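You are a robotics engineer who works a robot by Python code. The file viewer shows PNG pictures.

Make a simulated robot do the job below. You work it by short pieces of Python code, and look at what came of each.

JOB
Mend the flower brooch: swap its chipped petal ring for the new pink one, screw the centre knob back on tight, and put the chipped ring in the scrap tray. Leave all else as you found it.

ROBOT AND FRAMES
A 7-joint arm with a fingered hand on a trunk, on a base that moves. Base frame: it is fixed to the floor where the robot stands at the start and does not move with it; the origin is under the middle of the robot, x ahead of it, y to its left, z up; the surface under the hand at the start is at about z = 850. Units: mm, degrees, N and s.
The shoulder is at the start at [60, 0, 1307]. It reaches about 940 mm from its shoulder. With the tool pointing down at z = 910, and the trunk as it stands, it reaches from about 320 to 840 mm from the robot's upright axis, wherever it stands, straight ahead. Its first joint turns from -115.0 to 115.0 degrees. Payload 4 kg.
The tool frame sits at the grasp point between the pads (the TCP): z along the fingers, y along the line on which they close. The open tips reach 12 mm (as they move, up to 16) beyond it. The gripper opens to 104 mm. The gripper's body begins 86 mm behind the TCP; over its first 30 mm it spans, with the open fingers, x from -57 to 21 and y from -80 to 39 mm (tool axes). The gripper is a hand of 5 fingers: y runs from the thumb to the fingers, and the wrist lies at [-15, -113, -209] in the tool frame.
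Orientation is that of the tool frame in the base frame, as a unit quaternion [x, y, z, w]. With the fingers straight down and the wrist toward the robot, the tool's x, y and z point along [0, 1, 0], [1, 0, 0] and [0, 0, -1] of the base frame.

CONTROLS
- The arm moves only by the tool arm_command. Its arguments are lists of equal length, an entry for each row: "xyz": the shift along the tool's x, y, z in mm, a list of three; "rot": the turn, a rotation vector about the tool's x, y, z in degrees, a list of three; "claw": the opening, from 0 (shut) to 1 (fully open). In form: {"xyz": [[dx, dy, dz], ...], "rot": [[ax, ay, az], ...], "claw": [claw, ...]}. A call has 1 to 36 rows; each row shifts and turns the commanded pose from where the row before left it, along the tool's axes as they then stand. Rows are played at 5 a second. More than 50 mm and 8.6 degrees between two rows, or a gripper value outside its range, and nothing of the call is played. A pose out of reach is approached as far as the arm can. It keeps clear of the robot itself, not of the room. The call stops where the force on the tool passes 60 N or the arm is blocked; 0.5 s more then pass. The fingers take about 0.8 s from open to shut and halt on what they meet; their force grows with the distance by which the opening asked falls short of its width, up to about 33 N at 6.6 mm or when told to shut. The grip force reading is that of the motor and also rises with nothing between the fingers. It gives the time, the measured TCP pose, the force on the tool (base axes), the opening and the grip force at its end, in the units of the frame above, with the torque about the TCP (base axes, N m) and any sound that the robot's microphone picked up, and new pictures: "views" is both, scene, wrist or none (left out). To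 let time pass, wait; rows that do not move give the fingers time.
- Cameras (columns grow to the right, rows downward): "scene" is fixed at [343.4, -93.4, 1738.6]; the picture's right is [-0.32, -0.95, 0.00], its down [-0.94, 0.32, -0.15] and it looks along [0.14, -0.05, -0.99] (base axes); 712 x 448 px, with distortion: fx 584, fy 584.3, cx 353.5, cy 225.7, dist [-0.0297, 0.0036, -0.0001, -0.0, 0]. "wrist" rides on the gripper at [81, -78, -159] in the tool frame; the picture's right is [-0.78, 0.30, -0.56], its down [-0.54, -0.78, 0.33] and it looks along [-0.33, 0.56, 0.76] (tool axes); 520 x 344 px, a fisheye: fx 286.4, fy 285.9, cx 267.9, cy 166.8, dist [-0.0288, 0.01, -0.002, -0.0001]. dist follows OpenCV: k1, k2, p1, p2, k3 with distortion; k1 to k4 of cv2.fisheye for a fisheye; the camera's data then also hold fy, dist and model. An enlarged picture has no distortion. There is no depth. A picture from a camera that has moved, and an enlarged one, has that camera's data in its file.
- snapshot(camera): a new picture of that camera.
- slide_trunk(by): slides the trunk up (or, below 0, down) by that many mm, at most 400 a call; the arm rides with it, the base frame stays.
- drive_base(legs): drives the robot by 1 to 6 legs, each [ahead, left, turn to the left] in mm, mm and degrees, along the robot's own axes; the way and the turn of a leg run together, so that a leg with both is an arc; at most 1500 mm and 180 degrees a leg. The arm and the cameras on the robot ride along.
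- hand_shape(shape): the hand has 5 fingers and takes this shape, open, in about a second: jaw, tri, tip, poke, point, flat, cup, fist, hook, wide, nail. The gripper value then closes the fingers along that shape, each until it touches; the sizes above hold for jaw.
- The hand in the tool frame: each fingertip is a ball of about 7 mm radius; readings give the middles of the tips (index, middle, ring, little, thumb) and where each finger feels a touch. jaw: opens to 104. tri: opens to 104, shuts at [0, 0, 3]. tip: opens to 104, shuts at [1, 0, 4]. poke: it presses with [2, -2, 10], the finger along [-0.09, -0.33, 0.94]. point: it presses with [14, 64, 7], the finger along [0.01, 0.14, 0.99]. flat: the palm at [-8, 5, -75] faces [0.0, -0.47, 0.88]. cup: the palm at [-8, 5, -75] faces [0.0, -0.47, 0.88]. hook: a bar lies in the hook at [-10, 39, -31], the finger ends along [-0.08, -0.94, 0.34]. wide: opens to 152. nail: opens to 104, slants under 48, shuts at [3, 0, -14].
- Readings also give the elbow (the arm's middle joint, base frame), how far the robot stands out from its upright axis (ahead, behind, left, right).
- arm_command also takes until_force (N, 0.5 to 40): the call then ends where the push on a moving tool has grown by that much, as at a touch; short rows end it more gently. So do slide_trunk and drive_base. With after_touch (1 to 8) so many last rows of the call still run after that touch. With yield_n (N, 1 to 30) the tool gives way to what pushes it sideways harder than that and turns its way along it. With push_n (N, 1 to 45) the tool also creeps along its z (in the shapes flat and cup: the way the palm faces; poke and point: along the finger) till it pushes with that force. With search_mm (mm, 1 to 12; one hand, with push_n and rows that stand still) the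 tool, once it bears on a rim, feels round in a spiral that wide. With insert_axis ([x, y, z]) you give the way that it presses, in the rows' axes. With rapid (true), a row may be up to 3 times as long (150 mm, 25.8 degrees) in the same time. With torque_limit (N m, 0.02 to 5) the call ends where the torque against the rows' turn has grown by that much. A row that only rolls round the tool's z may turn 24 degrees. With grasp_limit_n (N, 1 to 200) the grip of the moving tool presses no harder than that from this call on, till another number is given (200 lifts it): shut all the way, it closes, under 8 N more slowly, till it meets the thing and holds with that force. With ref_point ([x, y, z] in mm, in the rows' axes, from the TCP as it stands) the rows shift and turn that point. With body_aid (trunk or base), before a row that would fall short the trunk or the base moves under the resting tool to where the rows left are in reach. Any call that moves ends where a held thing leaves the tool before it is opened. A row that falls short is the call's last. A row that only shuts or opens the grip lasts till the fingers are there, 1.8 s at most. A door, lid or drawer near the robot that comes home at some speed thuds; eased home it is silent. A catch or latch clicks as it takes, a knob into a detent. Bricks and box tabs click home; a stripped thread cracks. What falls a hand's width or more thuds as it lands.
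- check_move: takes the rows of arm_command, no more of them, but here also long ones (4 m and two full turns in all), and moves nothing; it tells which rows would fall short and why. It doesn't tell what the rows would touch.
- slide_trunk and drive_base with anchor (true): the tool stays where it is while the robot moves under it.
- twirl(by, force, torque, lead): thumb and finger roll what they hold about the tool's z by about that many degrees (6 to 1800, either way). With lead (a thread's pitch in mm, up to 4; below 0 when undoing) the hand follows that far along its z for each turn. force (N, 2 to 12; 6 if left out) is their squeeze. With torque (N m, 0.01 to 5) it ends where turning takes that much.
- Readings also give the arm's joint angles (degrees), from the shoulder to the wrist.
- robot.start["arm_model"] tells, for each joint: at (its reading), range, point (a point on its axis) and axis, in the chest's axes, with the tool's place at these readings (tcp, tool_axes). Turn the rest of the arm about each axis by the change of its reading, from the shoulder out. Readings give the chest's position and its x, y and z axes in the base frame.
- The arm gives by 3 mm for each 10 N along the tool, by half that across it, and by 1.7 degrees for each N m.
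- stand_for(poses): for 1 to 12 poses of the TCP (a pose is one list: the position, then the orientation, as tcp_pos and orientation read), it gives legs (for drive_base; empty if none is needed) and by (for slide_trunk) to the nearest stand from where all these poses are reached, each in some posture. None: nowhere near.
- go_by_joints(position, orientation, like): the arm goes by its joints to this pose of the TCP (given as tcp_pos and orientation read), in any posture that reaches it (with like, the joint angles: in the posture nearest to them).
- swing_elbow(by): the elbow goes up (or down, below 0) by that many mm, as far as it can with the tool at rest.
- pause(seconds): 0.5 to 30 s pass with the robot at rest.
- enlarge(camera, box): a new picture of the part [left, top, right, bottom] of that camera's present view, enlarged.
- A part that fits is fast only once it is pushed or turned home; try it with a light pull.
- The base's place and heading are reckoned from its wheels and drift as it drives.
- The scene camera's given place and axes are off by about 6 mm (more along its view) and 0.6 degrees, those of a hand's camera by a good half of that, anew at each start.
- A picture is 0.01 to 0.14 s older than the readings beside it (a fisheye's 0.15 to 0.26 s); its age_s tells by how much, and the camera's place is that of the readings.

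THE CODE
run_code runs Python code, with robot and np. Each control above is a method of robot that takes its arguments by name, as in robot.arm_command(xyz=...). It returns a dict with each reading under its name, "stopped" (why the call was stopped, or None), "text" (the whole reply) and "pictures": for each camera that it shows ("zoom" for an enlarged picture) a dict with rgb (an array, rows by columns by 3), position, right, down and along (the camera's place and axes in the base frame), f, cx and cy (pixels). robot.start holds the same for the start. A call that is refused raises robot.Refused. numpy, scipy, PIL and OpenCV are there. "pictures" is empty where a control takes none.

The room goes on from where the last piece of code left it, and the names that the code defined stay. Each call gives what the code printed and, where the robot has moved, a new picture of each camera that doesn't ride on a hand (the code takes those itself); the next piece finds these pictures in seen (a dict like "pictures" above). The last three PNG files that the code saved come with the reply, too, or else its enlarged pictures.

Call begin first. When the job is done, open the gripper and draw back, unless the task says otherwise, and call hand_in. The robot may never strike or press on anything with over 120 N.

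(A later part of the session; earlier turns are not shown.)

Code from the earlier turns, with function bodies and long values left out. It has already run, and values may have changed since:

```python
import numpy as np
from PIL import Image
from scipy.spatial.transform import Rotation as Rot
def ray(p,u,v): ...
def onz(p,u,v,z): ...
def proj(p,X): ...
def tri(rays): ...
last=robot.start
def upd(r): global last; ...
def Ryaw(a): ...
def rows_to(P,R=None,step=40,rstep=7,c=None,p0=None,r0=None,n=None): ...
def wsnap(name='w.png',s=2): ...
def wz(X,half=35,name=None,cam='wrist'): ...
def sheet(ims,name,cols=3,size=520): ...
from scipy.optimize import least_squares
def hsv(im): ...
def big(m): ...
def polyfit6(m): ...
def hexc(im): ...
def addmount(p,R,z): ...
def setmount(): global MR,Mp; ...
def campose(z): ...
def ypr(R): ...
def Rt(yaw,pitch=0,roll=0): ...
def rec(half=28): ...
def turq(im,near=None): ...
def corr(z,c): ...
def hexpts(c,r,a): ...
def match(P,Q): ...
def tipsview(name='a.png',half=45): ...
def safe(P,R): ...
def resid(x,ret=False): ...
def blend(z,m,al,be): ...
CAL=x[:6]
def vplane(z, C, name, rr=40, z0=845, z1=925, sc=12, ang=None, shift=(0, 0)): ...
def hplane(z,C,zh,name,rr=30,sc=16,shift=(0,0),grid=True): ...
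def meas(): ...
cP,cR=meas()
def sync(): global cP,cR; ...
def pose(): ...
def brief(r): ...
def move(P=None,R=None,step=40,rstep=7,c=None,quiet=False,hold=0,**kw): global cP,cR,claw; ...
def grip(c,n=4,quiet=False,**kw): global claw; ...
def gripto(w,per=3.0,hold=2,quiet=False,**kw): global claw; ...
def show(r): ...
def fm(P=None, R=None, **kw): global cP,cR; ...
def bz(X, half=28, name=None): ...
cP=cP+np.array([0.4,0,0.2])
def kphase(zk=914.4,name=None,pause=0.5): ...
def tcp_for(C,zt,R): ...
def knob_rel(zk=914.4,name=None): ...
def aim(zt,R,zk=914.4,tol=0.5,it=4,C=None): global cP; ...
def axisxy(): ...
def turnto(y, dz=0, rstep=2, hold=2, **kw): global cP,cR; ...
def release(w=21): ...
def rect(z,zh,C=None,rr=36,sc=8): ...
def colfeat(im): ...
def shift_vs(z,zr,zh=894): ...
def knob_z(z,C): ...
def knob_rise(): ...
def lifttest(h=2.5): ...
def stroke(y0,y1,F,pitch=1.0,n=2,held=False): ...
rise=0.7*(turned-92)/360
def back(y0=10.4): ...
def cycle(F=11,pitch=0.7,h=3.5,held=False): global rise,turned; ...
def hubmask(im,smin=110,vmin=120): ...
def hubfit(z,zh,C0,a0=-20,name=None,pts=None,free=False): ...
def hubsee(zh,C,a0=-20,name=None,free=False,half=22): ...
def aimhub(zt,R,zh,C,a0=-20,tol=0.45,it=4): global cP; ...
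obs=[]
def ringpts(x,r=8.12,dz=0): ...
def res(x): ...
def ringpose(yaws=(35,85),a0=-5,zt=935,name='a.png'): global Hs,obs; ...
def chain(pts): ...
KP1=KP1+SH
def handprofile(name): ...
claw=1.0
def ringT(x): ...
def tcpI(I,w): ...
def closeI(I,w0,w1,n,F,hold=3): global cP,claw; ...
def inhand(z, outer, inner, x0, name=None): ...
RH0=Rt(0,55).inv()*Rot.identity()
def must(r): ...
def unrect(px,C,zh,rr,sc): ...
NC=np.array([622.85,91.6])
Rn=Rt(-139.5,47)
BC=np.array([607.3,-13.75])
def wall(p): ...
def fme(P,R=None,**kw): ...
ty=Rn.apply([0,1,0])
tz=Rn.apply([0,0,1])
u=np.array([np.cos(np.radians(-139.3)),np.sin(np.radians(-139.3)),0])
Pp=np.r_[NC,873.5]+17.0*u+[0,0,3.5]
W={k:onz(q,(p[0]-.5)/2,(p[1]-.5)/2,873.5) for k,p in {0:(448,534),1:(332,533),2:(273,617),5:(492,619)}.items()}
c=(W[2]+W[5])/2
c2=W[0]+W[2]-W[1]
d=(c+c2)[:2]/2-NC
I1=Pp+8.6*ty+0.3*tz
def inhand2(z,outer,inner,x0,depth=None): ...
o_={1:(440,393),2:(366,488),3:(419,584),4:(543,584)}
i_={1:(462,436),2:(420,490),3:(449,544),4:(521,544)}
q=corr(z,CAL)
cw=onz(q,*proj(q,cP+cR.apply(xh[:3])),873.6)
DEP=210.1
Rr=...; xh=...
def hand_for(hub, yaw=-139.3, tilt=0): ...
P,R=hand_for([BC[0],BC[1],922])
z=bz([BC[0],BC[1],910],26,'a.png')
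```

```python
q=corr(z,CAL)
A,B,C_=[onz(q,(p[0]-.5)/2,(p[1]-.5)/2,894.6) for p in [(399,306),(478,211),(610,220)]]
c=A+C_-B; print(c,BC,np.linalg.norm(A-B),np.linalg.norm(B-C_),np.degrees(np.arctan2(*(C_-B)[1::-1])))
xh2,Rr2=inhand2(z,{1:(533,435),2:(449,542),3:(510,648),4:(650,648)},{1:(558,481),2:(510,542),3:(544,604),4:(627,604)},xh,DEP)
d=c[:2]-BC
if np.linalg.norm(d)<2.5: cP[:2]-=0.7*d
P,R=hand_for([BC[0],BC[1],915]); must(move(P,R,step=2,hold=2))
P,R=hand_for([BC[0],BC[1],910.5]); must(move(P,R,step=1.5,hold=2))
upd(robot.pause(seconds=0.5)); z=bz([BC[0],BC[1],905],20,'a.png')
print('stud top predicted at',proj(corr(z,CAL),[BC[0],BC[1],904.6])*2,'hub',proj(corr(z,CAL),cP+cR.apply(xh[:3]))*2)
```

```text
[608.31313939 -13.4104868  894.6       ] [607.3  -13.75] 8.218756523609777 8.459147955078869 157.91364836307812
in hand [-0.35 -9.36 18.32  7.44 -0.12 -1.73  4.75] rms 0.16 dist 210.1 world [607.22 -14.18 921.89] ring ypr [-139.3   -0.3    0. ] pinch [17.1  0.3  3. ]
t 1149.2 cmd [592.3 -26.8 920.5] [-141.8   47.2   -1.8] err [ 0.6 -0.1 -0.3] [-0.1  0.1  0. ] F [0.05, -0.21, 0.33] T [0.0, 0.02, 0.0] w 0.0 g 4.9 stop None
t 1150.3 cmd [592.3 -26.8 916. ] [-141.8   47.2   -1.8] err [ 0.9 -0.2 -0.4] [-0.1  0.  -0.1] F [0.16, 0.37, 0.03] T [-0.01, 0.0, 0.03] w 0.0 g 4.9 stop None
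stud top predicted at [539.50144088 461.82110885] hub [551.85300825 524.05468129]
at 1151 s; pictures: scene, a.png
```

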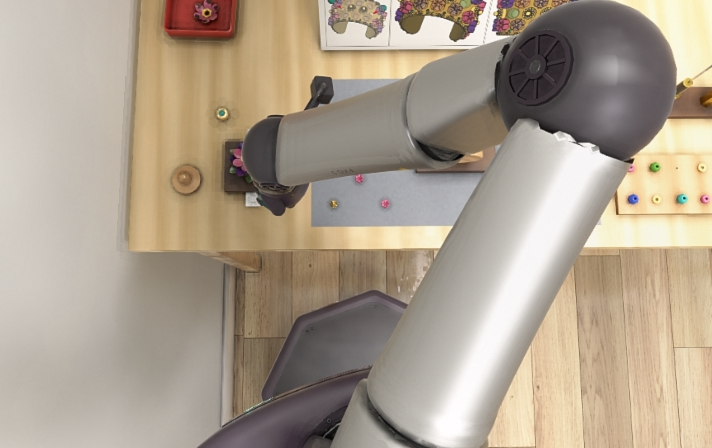

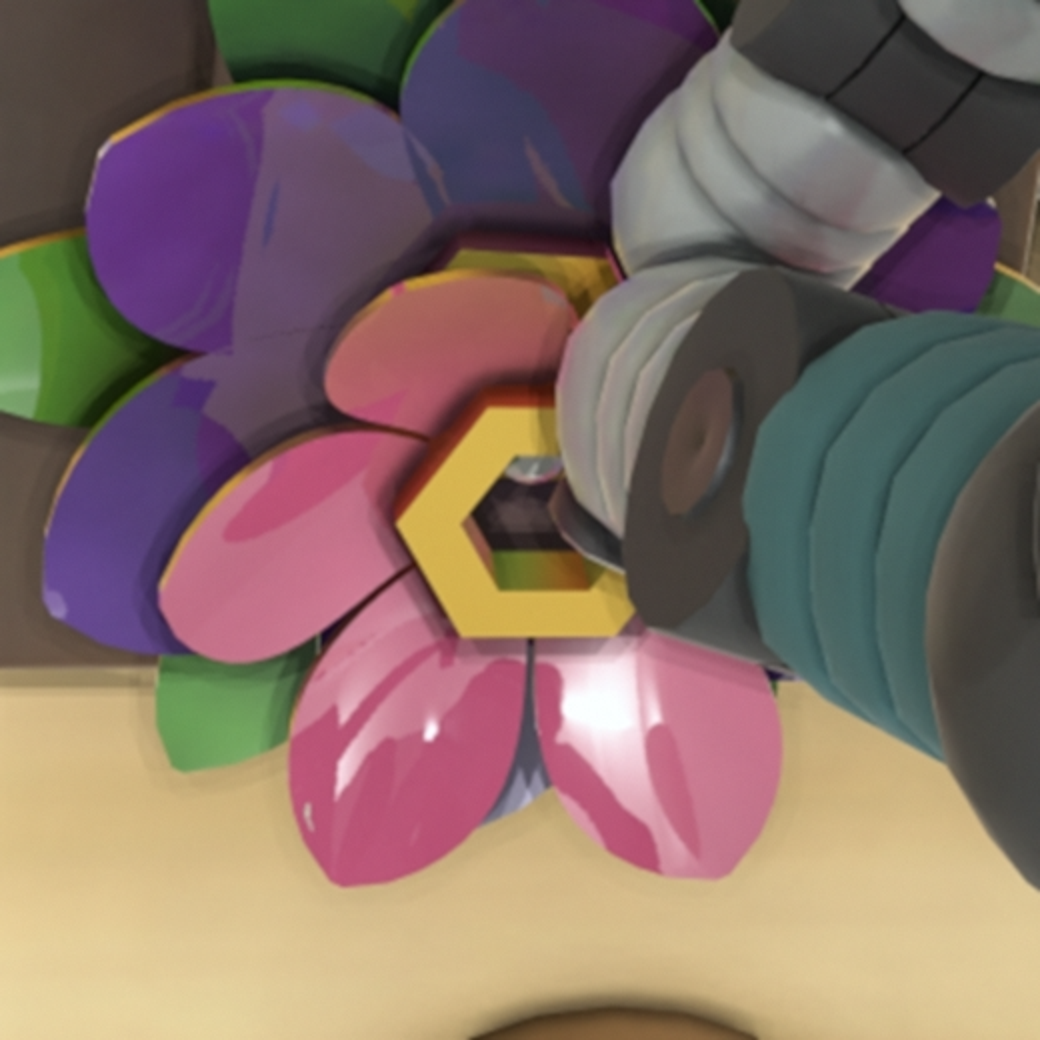

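```python
ims=[]
def hubpose(zb,tilt,dxy=(0,0)):
    s,c=np.sin(np.radians(tilt)),np.cos(np.radians(tilt))
    return hand_for(np.r_[BC+dxy,zb]-4*s*u+[0,0,4*c],tilt=tilt)
for zb,tl in ((904.5,0),(902.5,4),(900.5,9),(899.0,12)):
    P,R=hubpose(zb,tl); r=must(move(P,R,step=1,rstep=1.5,hold=3,quiet=True)); show(r)
    upd(robot.pause(seconds=0.5)); z=bz([BC[0],BC[1],903],20); ims.append(z['rgb'])
    print('  stud top predicted at',proj(corr(z,CAL),[BC[0],BC[1],904.6]).round(1))
    if r['mean force'][2]>0.8: break
sheet(ims,'a.png',2)
```

```text
t 1151.9 c 0.0 w 0.0 g 5.0 I [0.4, 5.8, 3.9] T [-0.7, -5.8, 2.9] F [0.05, 0.14, 0.03] T [0.0, 0.0, 0.01] {'touch': [[1.3, 0.6, 4.5], None, None, None, [-0.5, -0.9, 4.3]]} None
  stud top predicted at [271.8 234.1]
t 1153.7 c 0.0 w 0.0 g 5.1 I [0.4, 5.8, 3.9] T [-0.7, -5.8, 2.9] F [-0.01, -0.37, 0.22] T [-0.02, -0.01, 0.0] {'touch': [[0.8, 1.4, 4.0], None, None, None, [-0.2, -1.0, 4.0]]} None
  stud top predicted at [278.3 236.4]
t 1155.7 c 0.0 w 0.0 g 4.9 I [0.4, 5.8, 3.9] T [-0.7, -5.8, 2.9] F [0.2, -0.3, 0.07] T [0.03, 0.0, 0.03] {'touch': [[1.0, 0.6, 4.4], None, None, None, [0.5, -1.4, 4.3]]} None
  stud top predicted at [276.3 221.5]
t 1157.3 c 0.0 w 0.0 g 5.2 I [0.4, 5.8, 3.9] T [-0.7, -5.8, 2.9] F [-0.07, -0.08, 0.04] T [0.0, 0.0, -0.02] {'touch': [[0.5, 0.8, 4.5], None, None, None, [0.0, -0.9, 4.0]]} None
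  stud top predicted at [273.7 226. ]
at 1158 s; pictures: scene, a.png
```

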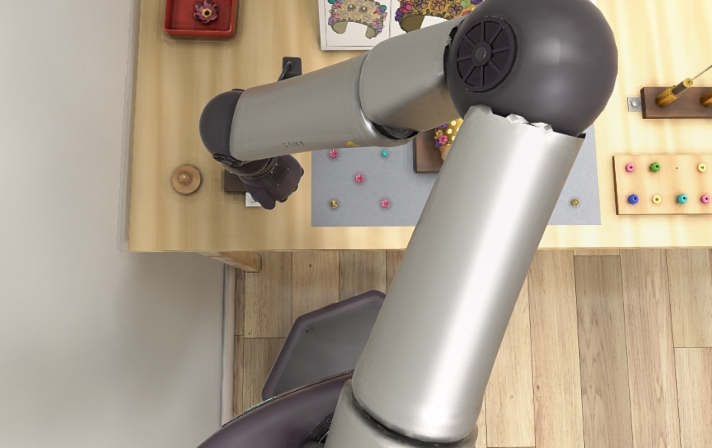

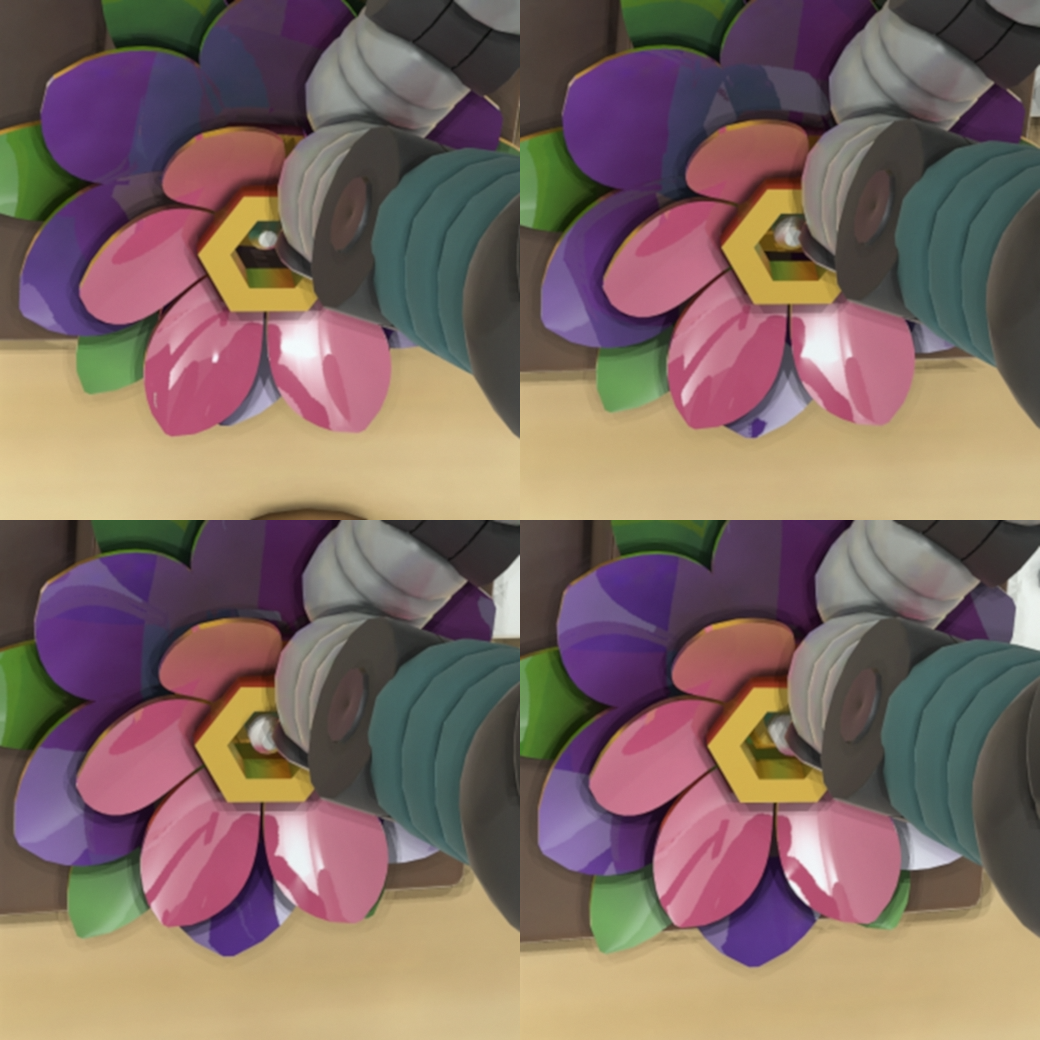

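```python
ims=[]
for zb in (898.3,897.7,897.1,896.5):
    P,R=hubpose(zb,12); r=must(move(P,R,hold=5,quiet=True)); show(r); p,_=meas(); print((p-cP).round(1))
    upd(robot.pause(seconds=0.8)); print('   F',last['mean force']); z=bz([BC[0],BC[1],902],26); ims.append(z['rgb'])
    if last['mean force'][2]>0.6: break
sheet(ims,'a.png',2)
Image.fromarray(bz([BC[0],BC[1],902],14)['rgb']).resize((1040,1040),Image.BICUBIC).save('b.png')
```

```text
t 1159.1 c 0.0 w 0.0 g 5.1 I [0.4, 5.8, 3.9] T [-0.7, -5.8, 2.9] F [-0.11, -0.24, -0.16] T [-0.01, -0.02, 0.05] {'touch': [[0.7, 1.1, 3.5], None, None, None, [0.0, -0.8, 3.7]]} None
[ 0.9 -0.4  0.3]
   F [0.16, 0.05, -0.33]
t 1161.2 c 0.0 w 0.0 g 5.2 I [0.4, 5.8, 3.9] T [-0.7, -5.8, 2.9] F [0.33, -0.07, 0.19] T [-0.04, 0.0, -0.02] {'touch': [[1.2, 1.0, 4.3], None, None, None, [0.2, -0.8, 3.6]]} None
[0.9 0.  0.4]
   F [0.03, 0.04, -0.01]
t 1163.3 c 0.0 w 0.0 g 4.9 I [0.4, 5.8, 3.9] T [-0.7, -5.8, 2.9] F [0.03, -0.21, 0.44] T [0.01, -0.02, 0.01] {'touch': [[0.7, 1.8, 4.4], None, None, None, [0.4, -1.4, 4.1]]} None
[ 0.7 -0.3 -0.1]
   F [-0.38, -0.19, 0.74]
at 1164 s; pictures: scene, a.png, b.png
```

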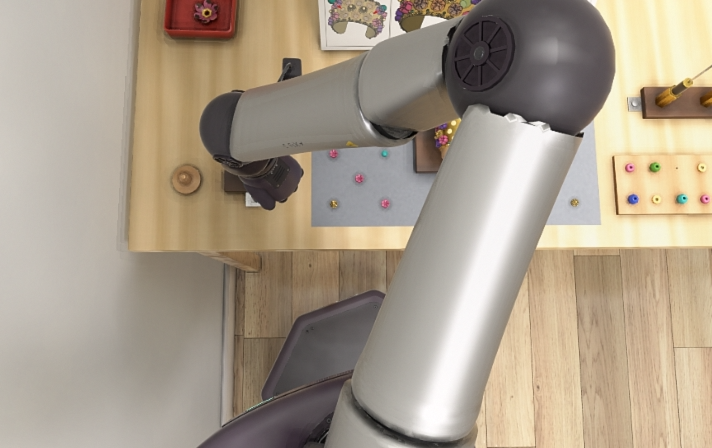

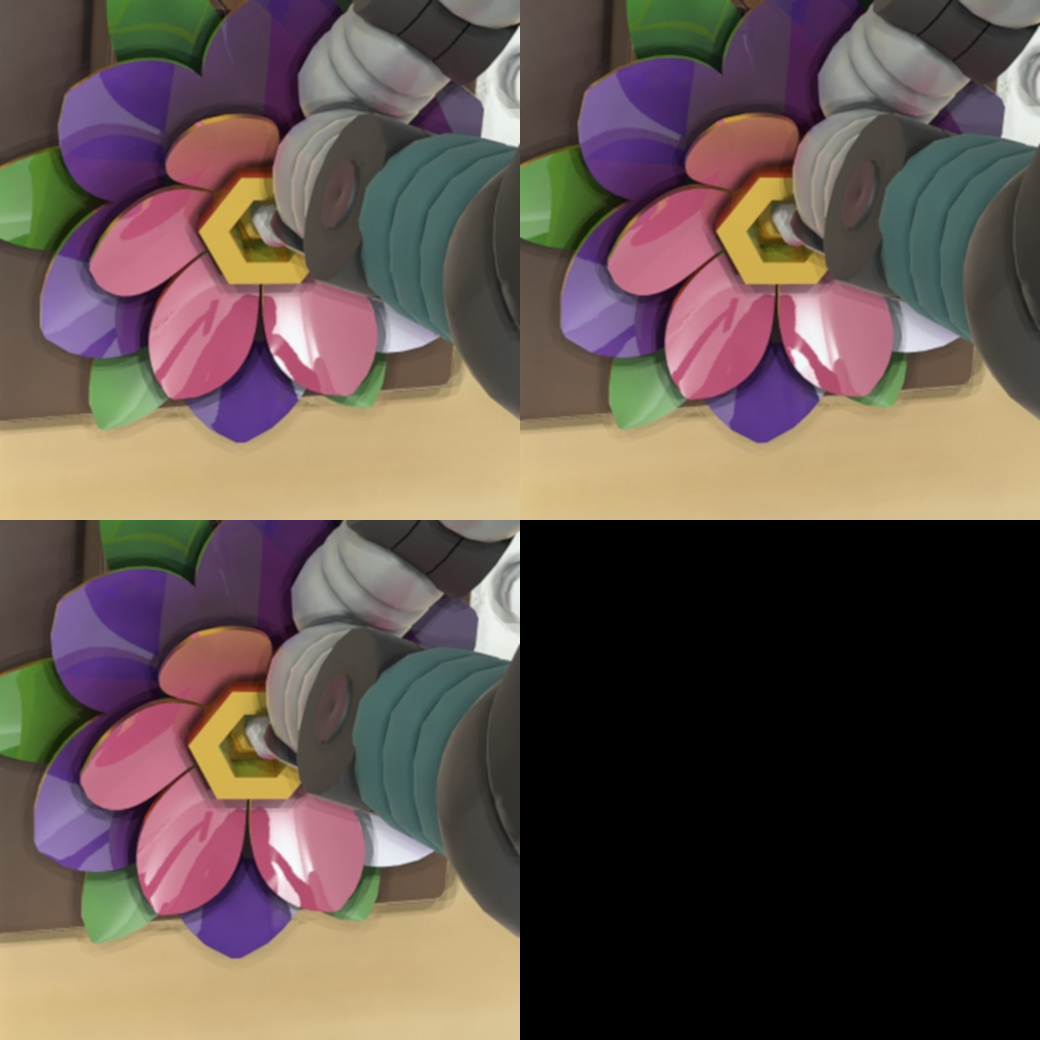

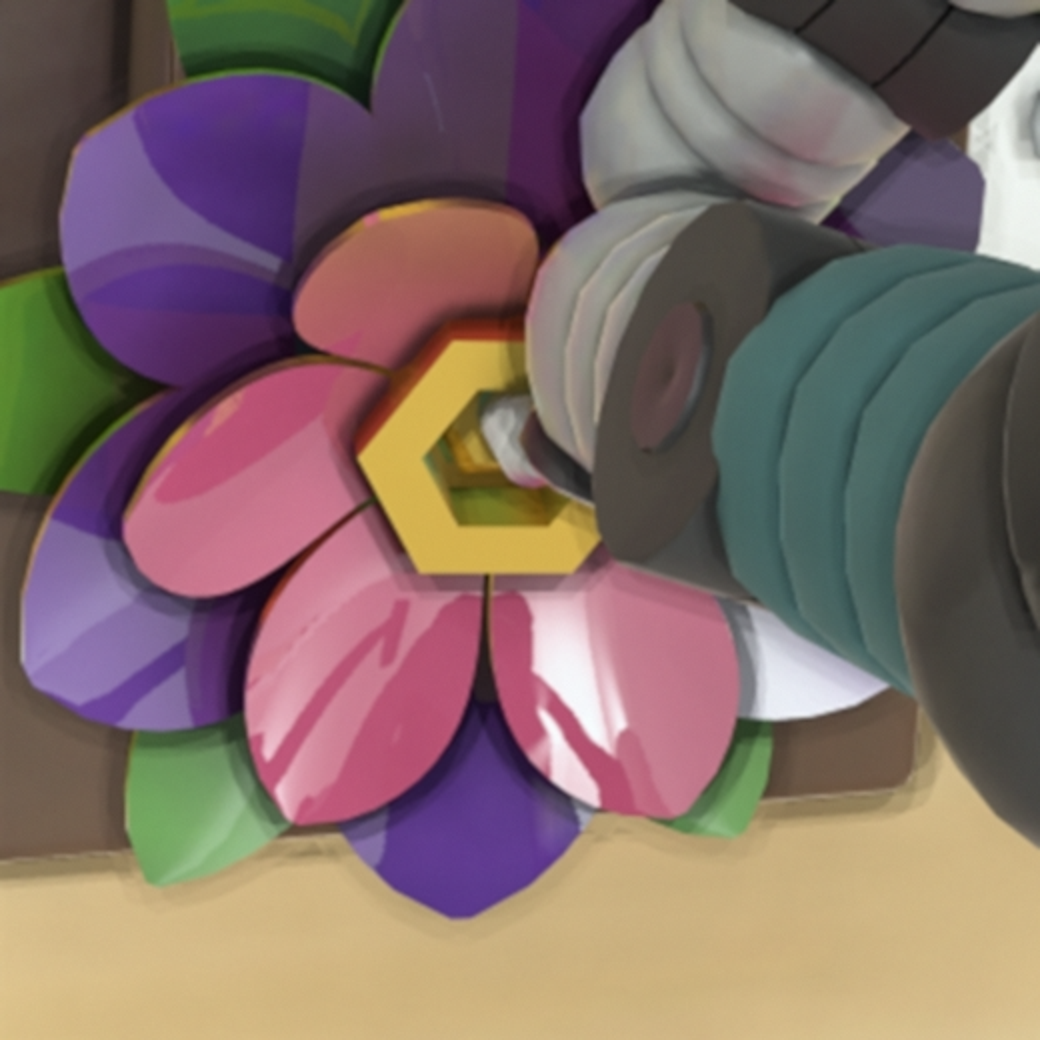

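```python
ty=cR.apply([0,1,0]); tz=cR.apply([0,0,1])
Ic=cP+cR.apply([0,6.8,4.1])
ims=[]
r=closeI(Ic,0,9,12,5,hold=3); upd(robot.pause(seconds=0.5)); ims.append(bz([BC[0],BC[1],902],26)['rgb'])
for s_ in (2.5,3,6):
    r=move(cP+s_*u+[0,0,0.1*s_],step=0.5,hold=2,quiet=True); show(r); upd(robot.pause(seconds=0.5)); ims.append(bz([BC[0],BC[1],902],26)['rgb'])
sheet(ims,'a.png',2)
```

```text
t 1167.7 c 9.0 w 9.6 g 0.0 I [1.1, 11.3, 4.0] T [0.4, -10.7, 3.0] F [0.61, 0.25, 0.13] T [0.0, -0.02, 0.02] {} None
t 1169.9 c 9.0 w 9.6 g 0.0 I [1.1, 11.3, 4.0] T [0.4, -10.7, 3.0] F [-0.29, -0.6, 0.49] T [-0.01, 0.01, -0.01] {} None
t 1172.3 c 9.0 w 9.6 g 0.0 I [1.1, 11.3, 4.0] T [0.4, -10.7, 3.0] F [0.02, 0.24, 0.06] T [-0.01, 0.0, 0.01] {} None
t 1175.9 c 9.0 w 10.3 g 0.1 I [1.1, 11.3, 4.0] T [0.7, -12.1, 3.1] F [0.0, 0.01, 0.06] T [0.0, 0.0, 0.02] {} None
at 1176 s; pictures: scene, a.png
```

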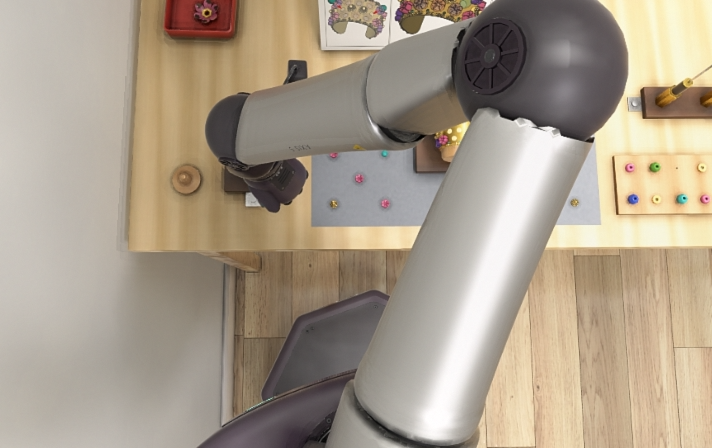

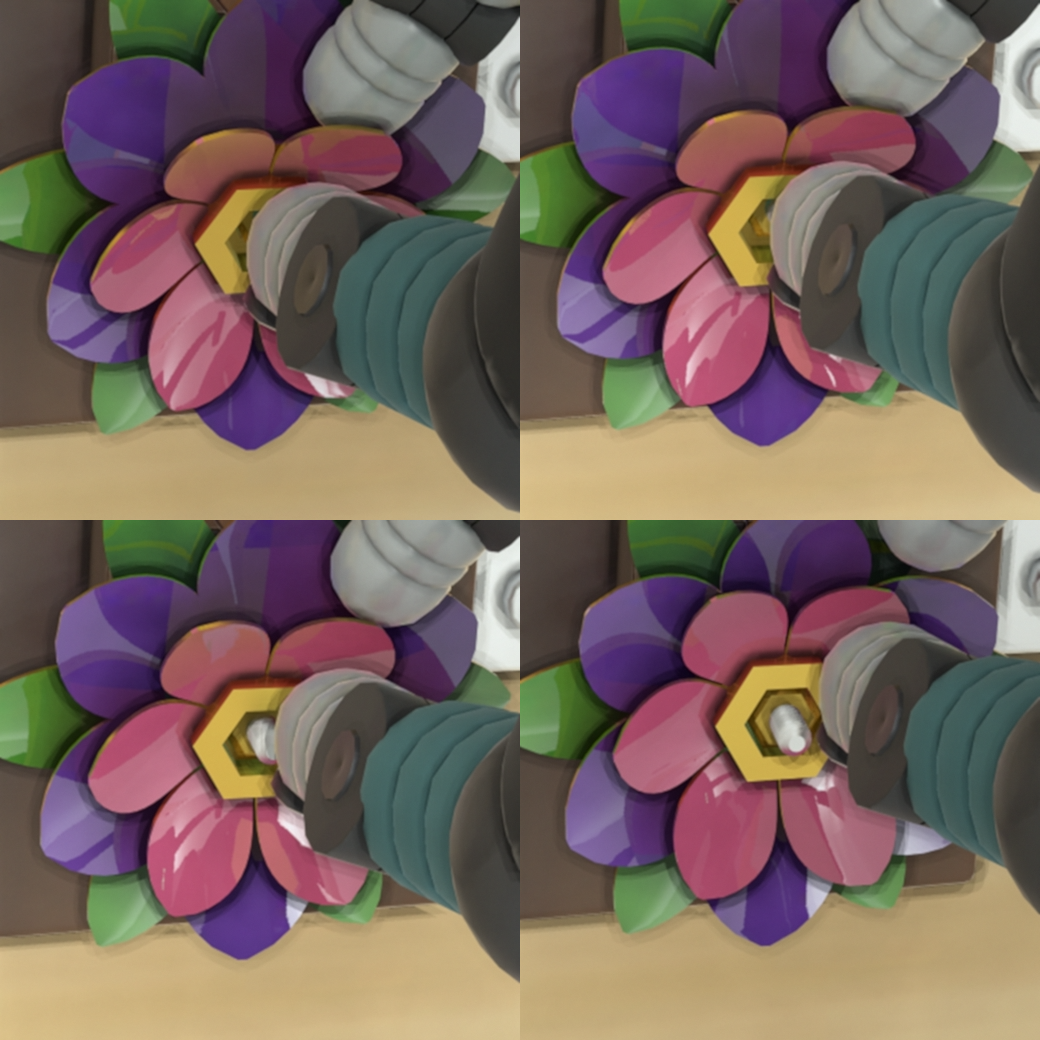

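```python
must(move(cP+4*u+[0,0,8],step=2,hold=1,quiet=True)); fme(cP+[0,0,25],step=6)
x,t,rms,z=hubsee(898.5,BC,name='b.png')
fme([570,-60,1010],Rn); fme([540,-120,1080],Rn)
r=upd(robot.go_by_joints(position=[540,-120,1080],orientation=[float(v) for v in Rt(10).as_quat()],like=[65,50,50,125,20,-25,-55])); print(r['joint angles'],r['elbow'],r['stopped']); sync()
gripto(50,per=4,quiet=True)
fme([600,-20,975],Rt(10)); fme([BC[0],BC[1],945],Rt(0))
ims=[]; xr=ringpose((-10,35,80),a0=-19,zt=930)
```

```text
t 1179.5 cmd [585.6 -32.7 947.6] [-141.4   35.2   -1.2] err [ 0.6 -1.2 -0.3] [-0.1  0.2  0.1] F [0.27, -0.06, 0.21] T [0.02, 0.0, 0.01] w 10.3 g 0.0 stop None
    joints [40.8, 59.8, 50.3, 115.3, 110.0, -45.7, 15.5] elbow [416.9, -244.0, 1436.2] wall 465
  hub [608.24 -13.97 898.5  -18.58   3.23   0.46] rms 1.27 rad 8.38 in tool [ 0.25  4.24 57.04]
t 1181.1 cmd [ 570.  -60. 1010.] [-139.5   47.     0. ] err [ 1.3 -0.5  0.1] [ 0.4 -0.2  0.1] F [-0.07, 0.39, 0.91] T [0.01, 0.0, 0.02] w 10.3 g 0.0 stop None
    joints [58.8, 50.7, 59.0, 125.7, 111.2, -36.2, 6.9] elbow [325.9, -279.5, 1478.6] wall 527
t 1182.2 cmd [ 540. -120. 1080.] [-139.5   47.     0. ] err [-0.3 -1.1 -0.1] [-0.2 -0.  -0.3] F [-0.6, -0.06, 1.01] T [-0.04, -0.02, 0.02] w 10.3 g 0.1 stop None
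    joints [83.2, 45.2, 76.0, 127.8, 126.4, -45.7, -14.2] elbow [217.6, -295.2, 1504.2] wall 576
[75.6, 26.4, 57.7, 135.3, 25.9, -1.8, -63.0] [224.9, -202.6, 1568.6] None
t 1189.7 cmd [600. -20. 975.] [10.  0.  0.] err [-1.   1.7 -1.6] [-0.1  0.2  0.1] F [0.63, 0.12, -0.24] T [-0.02, -0.01, 0.01] w 49.6 g 0.0 stop None
    joints [37.0, 49.2, 39.6, 127.4, 28.1, -27.6, -56.9] elbow [398.9, -208.8, 1488.0] wall 437
t 1190.6 cmd [607.3 -13.8 945. ] [0. 0. 0.] err [-1.3  1.2 -0.8] [0.  0.4 0.2] F [0.11, -0.05, -0.15] T [-0.04, -0.01, 0.02] w 49.6 g 0.1 stop None
    joints [31.6, 55.6, 38.0, 125.2, 33.1, -37.8, -51.9] elbow [434.6, -201.0, 1454.5] wall 419
-10 [607.65 -12.83 901.   -18.9   -0.15   0.14] 0.33 [450.6, -191.1, 1439.0]
35 [606.53 -12.72 901.   -18.91   0.11   0.14] 0.37 [411.6, -247.6, 1430.4]
80 [606.13 -15.28 901.   -18.73  -0.38   0.89] 0.38 [407.1, -291.5, 1382.8]
[607.57 -13.73 899.34 -18.9   -0.11  -0.43] 0.8328744162523909
at 1197 s; pictures: scene, b.png, a.png
```

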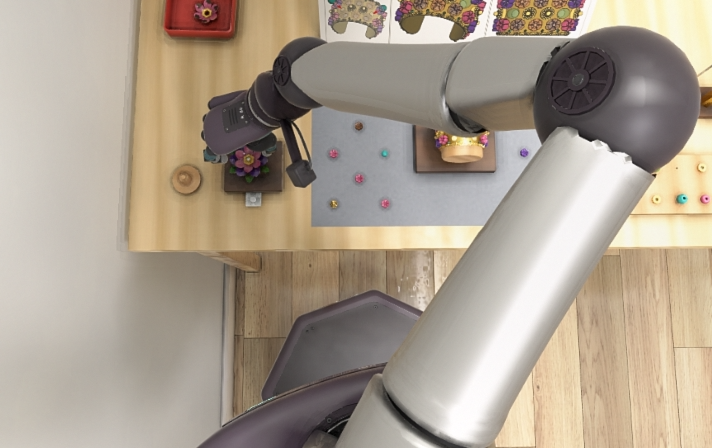

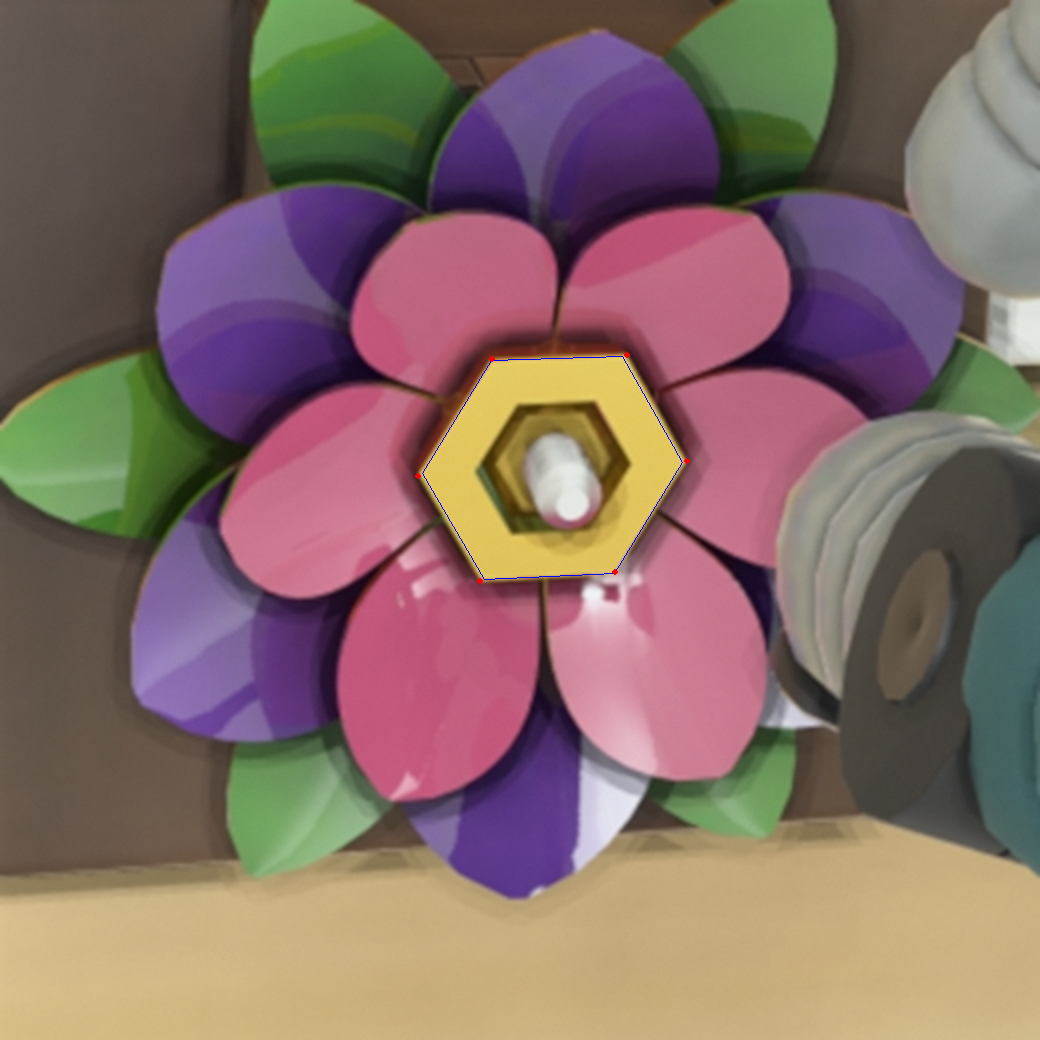

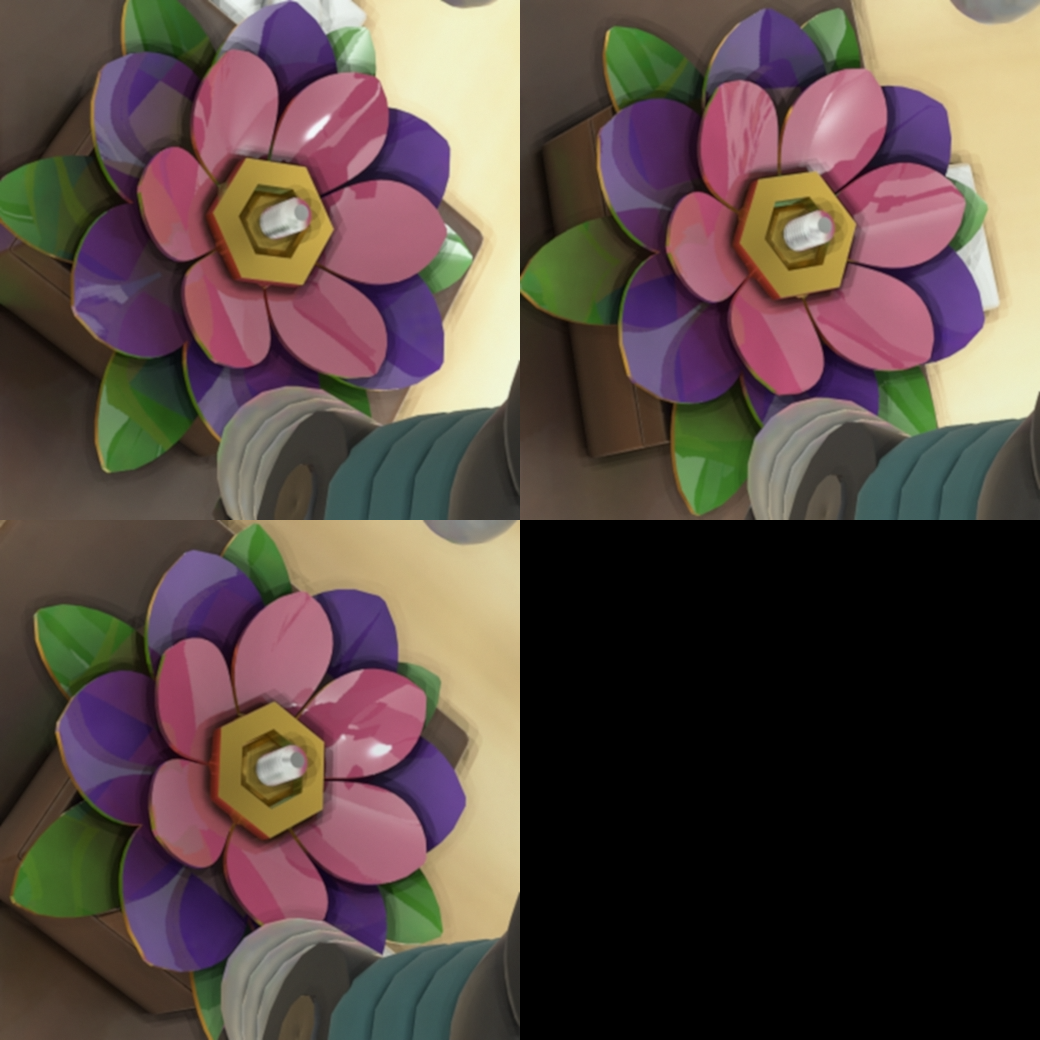

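```python
for z,px in zip(obs,[(301,207),(305,225),(298,240)]):
    x,_,_=hubfit(z,898.6,BC); o,d=ray(corr(z,CAL),*px); t=(x[:2]-o[:2])@d[:2]/(d[:2]@d[:2]); X=o+t*d
    print('stud above hub',round(X[2]-898.6,2),'lateral',np.linalg.norm(X[:2]-x[:2]).round(2),x[:2].round(2))
fme([650,-5,985],Rt(30))
r=upd(robot.arm_command(xyz=[[0,0,0]],rot=[[0,0,0]],claw=[claw],grasp_limit_n=200))
r=upd(robot.hand_shape(shape='tri')); claw=1.0; gripto(26,per=4)
OFF=np.array([-0.3,2.1,0.])
fme(tcp_for(KP1,930,Rt(30)),Rt(30)); fme(tcp_for(KP1,895,Rt(30)),step=10)
X,ph,a=kphase(865.1,'a.png'); print(X,KP1)
```

```text
stud above hub 6.63 lateral 0.39 [608.49 -14.02]
stud above hub 6.11 lateral 0.23 [607.96 -12.97]
stud above hub 6.15 lateral 0.1 [607.32 -14.47]
t 1198.9 cmd [650.  -5. 985.] [30.  0.  0.] err [-0.  -0.1 -0.7] [0.2 0.  0.3] F [0.07, -0.22, -0.02] T [-0.01, -0.01, 0.01] w 49.6 g 0.0 stop None
    joints [34.5, 49.3, 36.1, 114.9, 7.5, -6.0, -53.2] elbow [406.0, -199.4, 1486.0] wall 426
t 1206.9 c 26.0 w 24.0 g 0.0 I [8.2, 19.6, 3.1] T [-0.2, -19.9, 2.9] F [0.04, 0.01, 0.17] T [-0.02, 0.02, -0.01] {} None
t 1207.8 cmd [701.8   6.5 930. ] [30.  0.  0.] err [-2.1  0.8 -0.1] [0.2 0.1 0.3] F [1.16, -0.13, -0.68] T [0.02, 0.02, 0.0] w 23.7 g 0.1 stop None
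    joints [27.2, 60.2, 31.5, 102.6, 6.7, -5.8, -53.7] elbow [458.1, -184.2, 1429.4] wall 396
t 1209.1 cmd [701.8   6.5 895. ] [30.1  0.   0.1] err [ 0.6  0.5 -0.1] [ 0.2 -0.   0.2] F [0.0, 0.24, -0.26] T [0.04, 0.0, 0.0] w 23.7 g 0.0 stop None
    joints [27.2, 66.0, 31.3, 100.2, 4.5, -8.6, -54.6] elbow [473.8, -195.7, 1399.1] wall 402
[703.65976327   4.85233482 865.1       ] [703.74092158   7.31035928]
at 1210 s; pictures: scene, a.png
```

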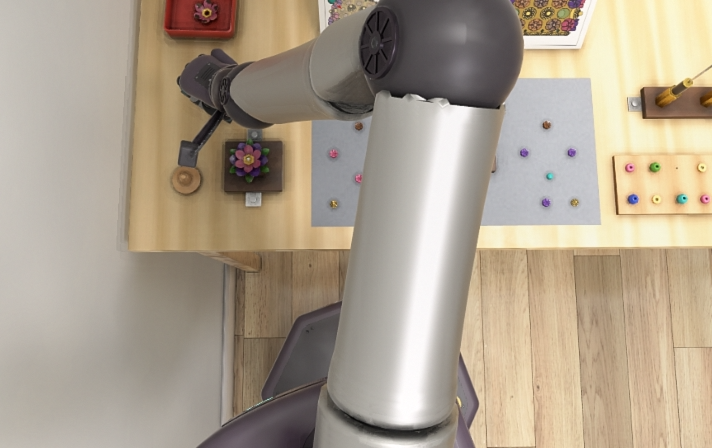

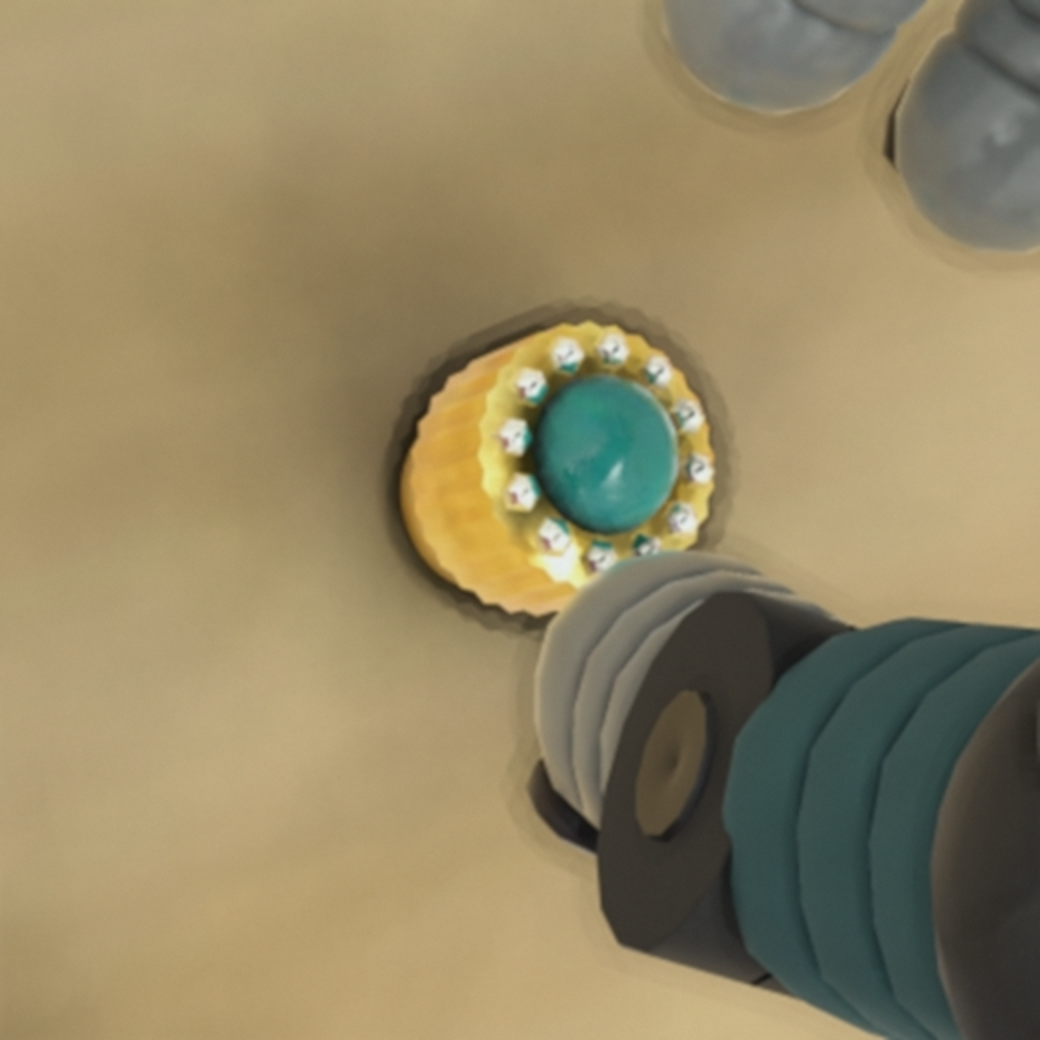

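```python
KP1=X[:2].copy()
def aim(zt,R,zk=914.4,tol=0.5,it=4,C=None):
    global cP
    C=BC if C is None else C
    for i in range(it):
        r=must(move(tcp_for(C,zt,R),R,step=4,hold=2,quiet=True))
        p,_=meas()
        if 'touch' not in r: cP[2]+=0.3*(p[2]-cP[2])
        X,ph,a=kphase(zk); d=X[:2]-C
        print('  aim',d.round(2),(p-cP).round(1),'phase',round(ph,1),r.get('touch',''))
        if np.linalg.norm(d)<tol: break
        if i<it-1: cP[:2]-=d*0.6
aim(876,Rt(30),865.1,C=KP1)
aim(865.3,Rt(30),865.1,C=KP1,tol=0.45)
r=gripto(15,per=1.0,hold=2,grasp_limit_n=5); print(kphase(865.1))
r=gripto(8,per=0.7,hold=3,grasp_limit_n=5); print(kphase(865.1))
r=gripto(0,per=2,hold=4,grasp_limit_n=10); print(kphase(865.1,'a.png'))
```

```text
aim [-0.44  0.38] [-0.1  0.5  0.3] phase 18.7 
  aim [-0.41  0.35] [-0.   0.6  0.3] phase 18.8 
  aim [0.3  0.71] [-0.2  0.6 -0.1] phase 18.7 
  aim [0.04 0.3 ] [-0.4  0.5 -0.1] phase 18.7 
  aim [-0.34 -0.17] [ 0.2  1.4 -0.5] phase 18.7 
t 1219.9 c 15.0 w 15.0 g 0.0 I [8.3, 13.8, 4.5] T [-0.1, -15.0, 3.4] F [-0.16, -0.17, -0.1] T [0.01, 0.07, 0.0] {} None
(array([703.44158502,   4.70820439, 865.1       ]), np.float64(18.75353969983442), np.float64(30.026170484150963))
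t 1223.7 c 8.0 w 7.8 g 0.0 I [9.3, 10.8, 4.0] T [-0.1, -13.1, 3.4] F [0.02, -0.1, 0.08] T [0.01, 0.03, -0.01] {'touch': [[6.9, 7.2, 4.1], [-6.0, 6.9, 3.9], None, None, [0.1, -7.1, 3.1]]} None
(array([702.62229331,   4.66906728, 865.1       ]), np.float64(16.13149040776276), np.float64(29.649229692283082))
t 1226.1 c 0.0 w 7.8 g 10.1 I [8.4, 10.6, 4.2] T [0.9, -12.6, 2.4] F [0.01, -0.15, -0.21] T [-0.01, -0.01, -0.03] {'touch': [[5.3, 8.5, 4.6], [-6.0, 7.5, 4.1], None, None, [0.4, -5.8, 3.0]]} None
(array([703.27924603,   4.94564164, 865.1       ]), np.float64(13.813692026869143), np.float64(30.35303353007737))
at 1227 s; pictures: scene, a.png
```

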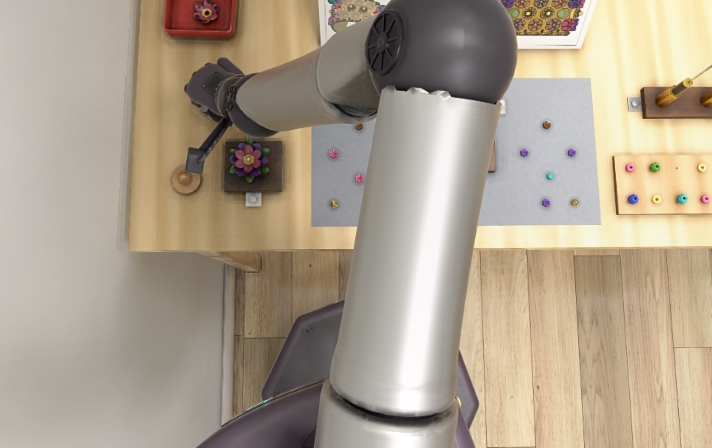

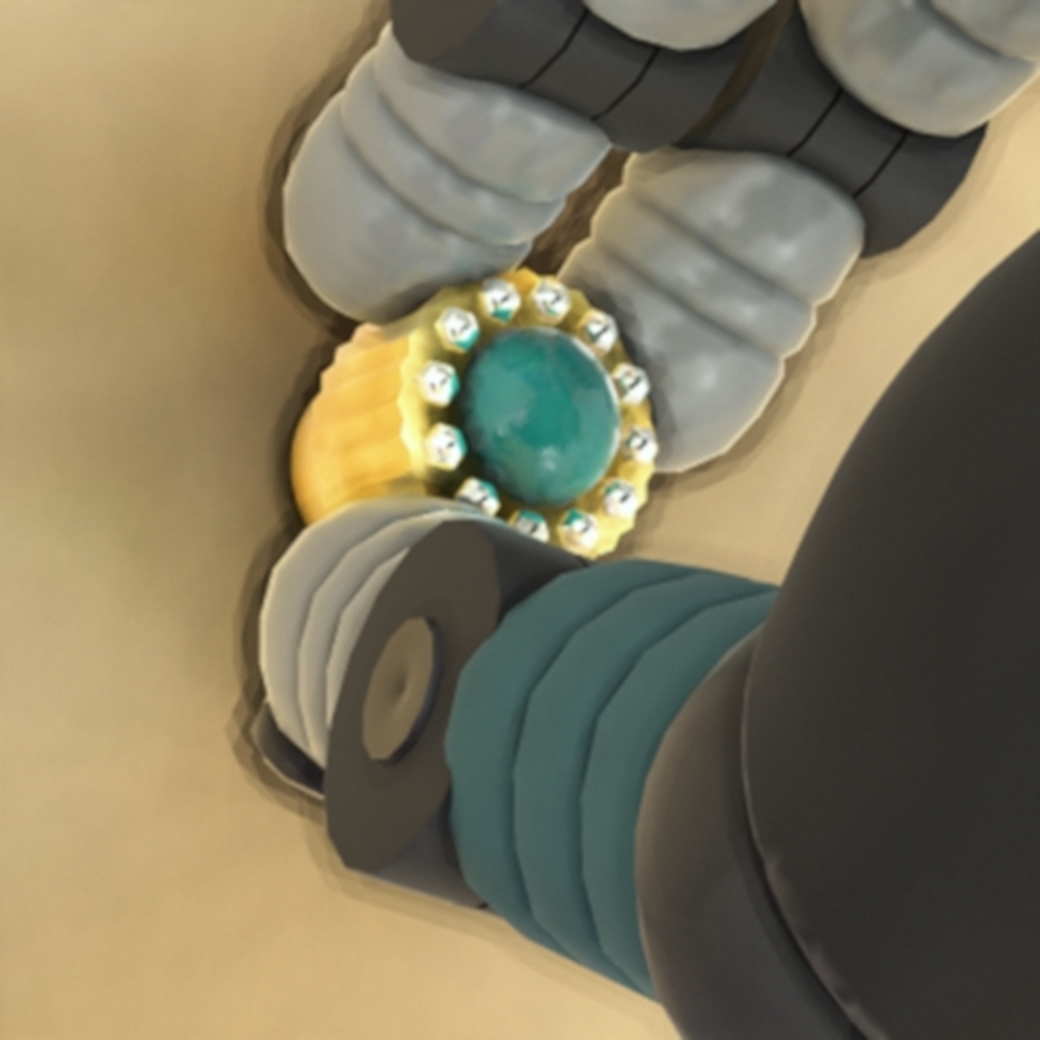

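```python
print(cP, ypr(cR), OFF, BC, rise)
```

```text
[701.69110992   4.06214244 865.08697908] [30.  0.  0.] [-0.3  2.1  0. ] [607.3  -13.75] 2.656111111111111
at 1227 s; pictures: none, as the robot has not moved
```

```python
r=upd(robot.pause(seconds=0.5)); show(r)
p=wsnap('w.png')
z=bz([703.5,4.9,860],30,'z.png')
```

```text
t 1227.2 c 0.0 w 7.8 g 10.2 I [8.4, 10.6, 4.2] T [0.9, -12.6, 2.4] F [0.01, -0.14, 0.07] T [0.0, 0.01, -0.02] {'touch': [[4.7, 7.6, 3.5], [-6.1, 7.8, 4.3], None, None, [0.8, -7.0, 2.5]]} None
at 1227 s; pictures: scene, w.png, z.png
```

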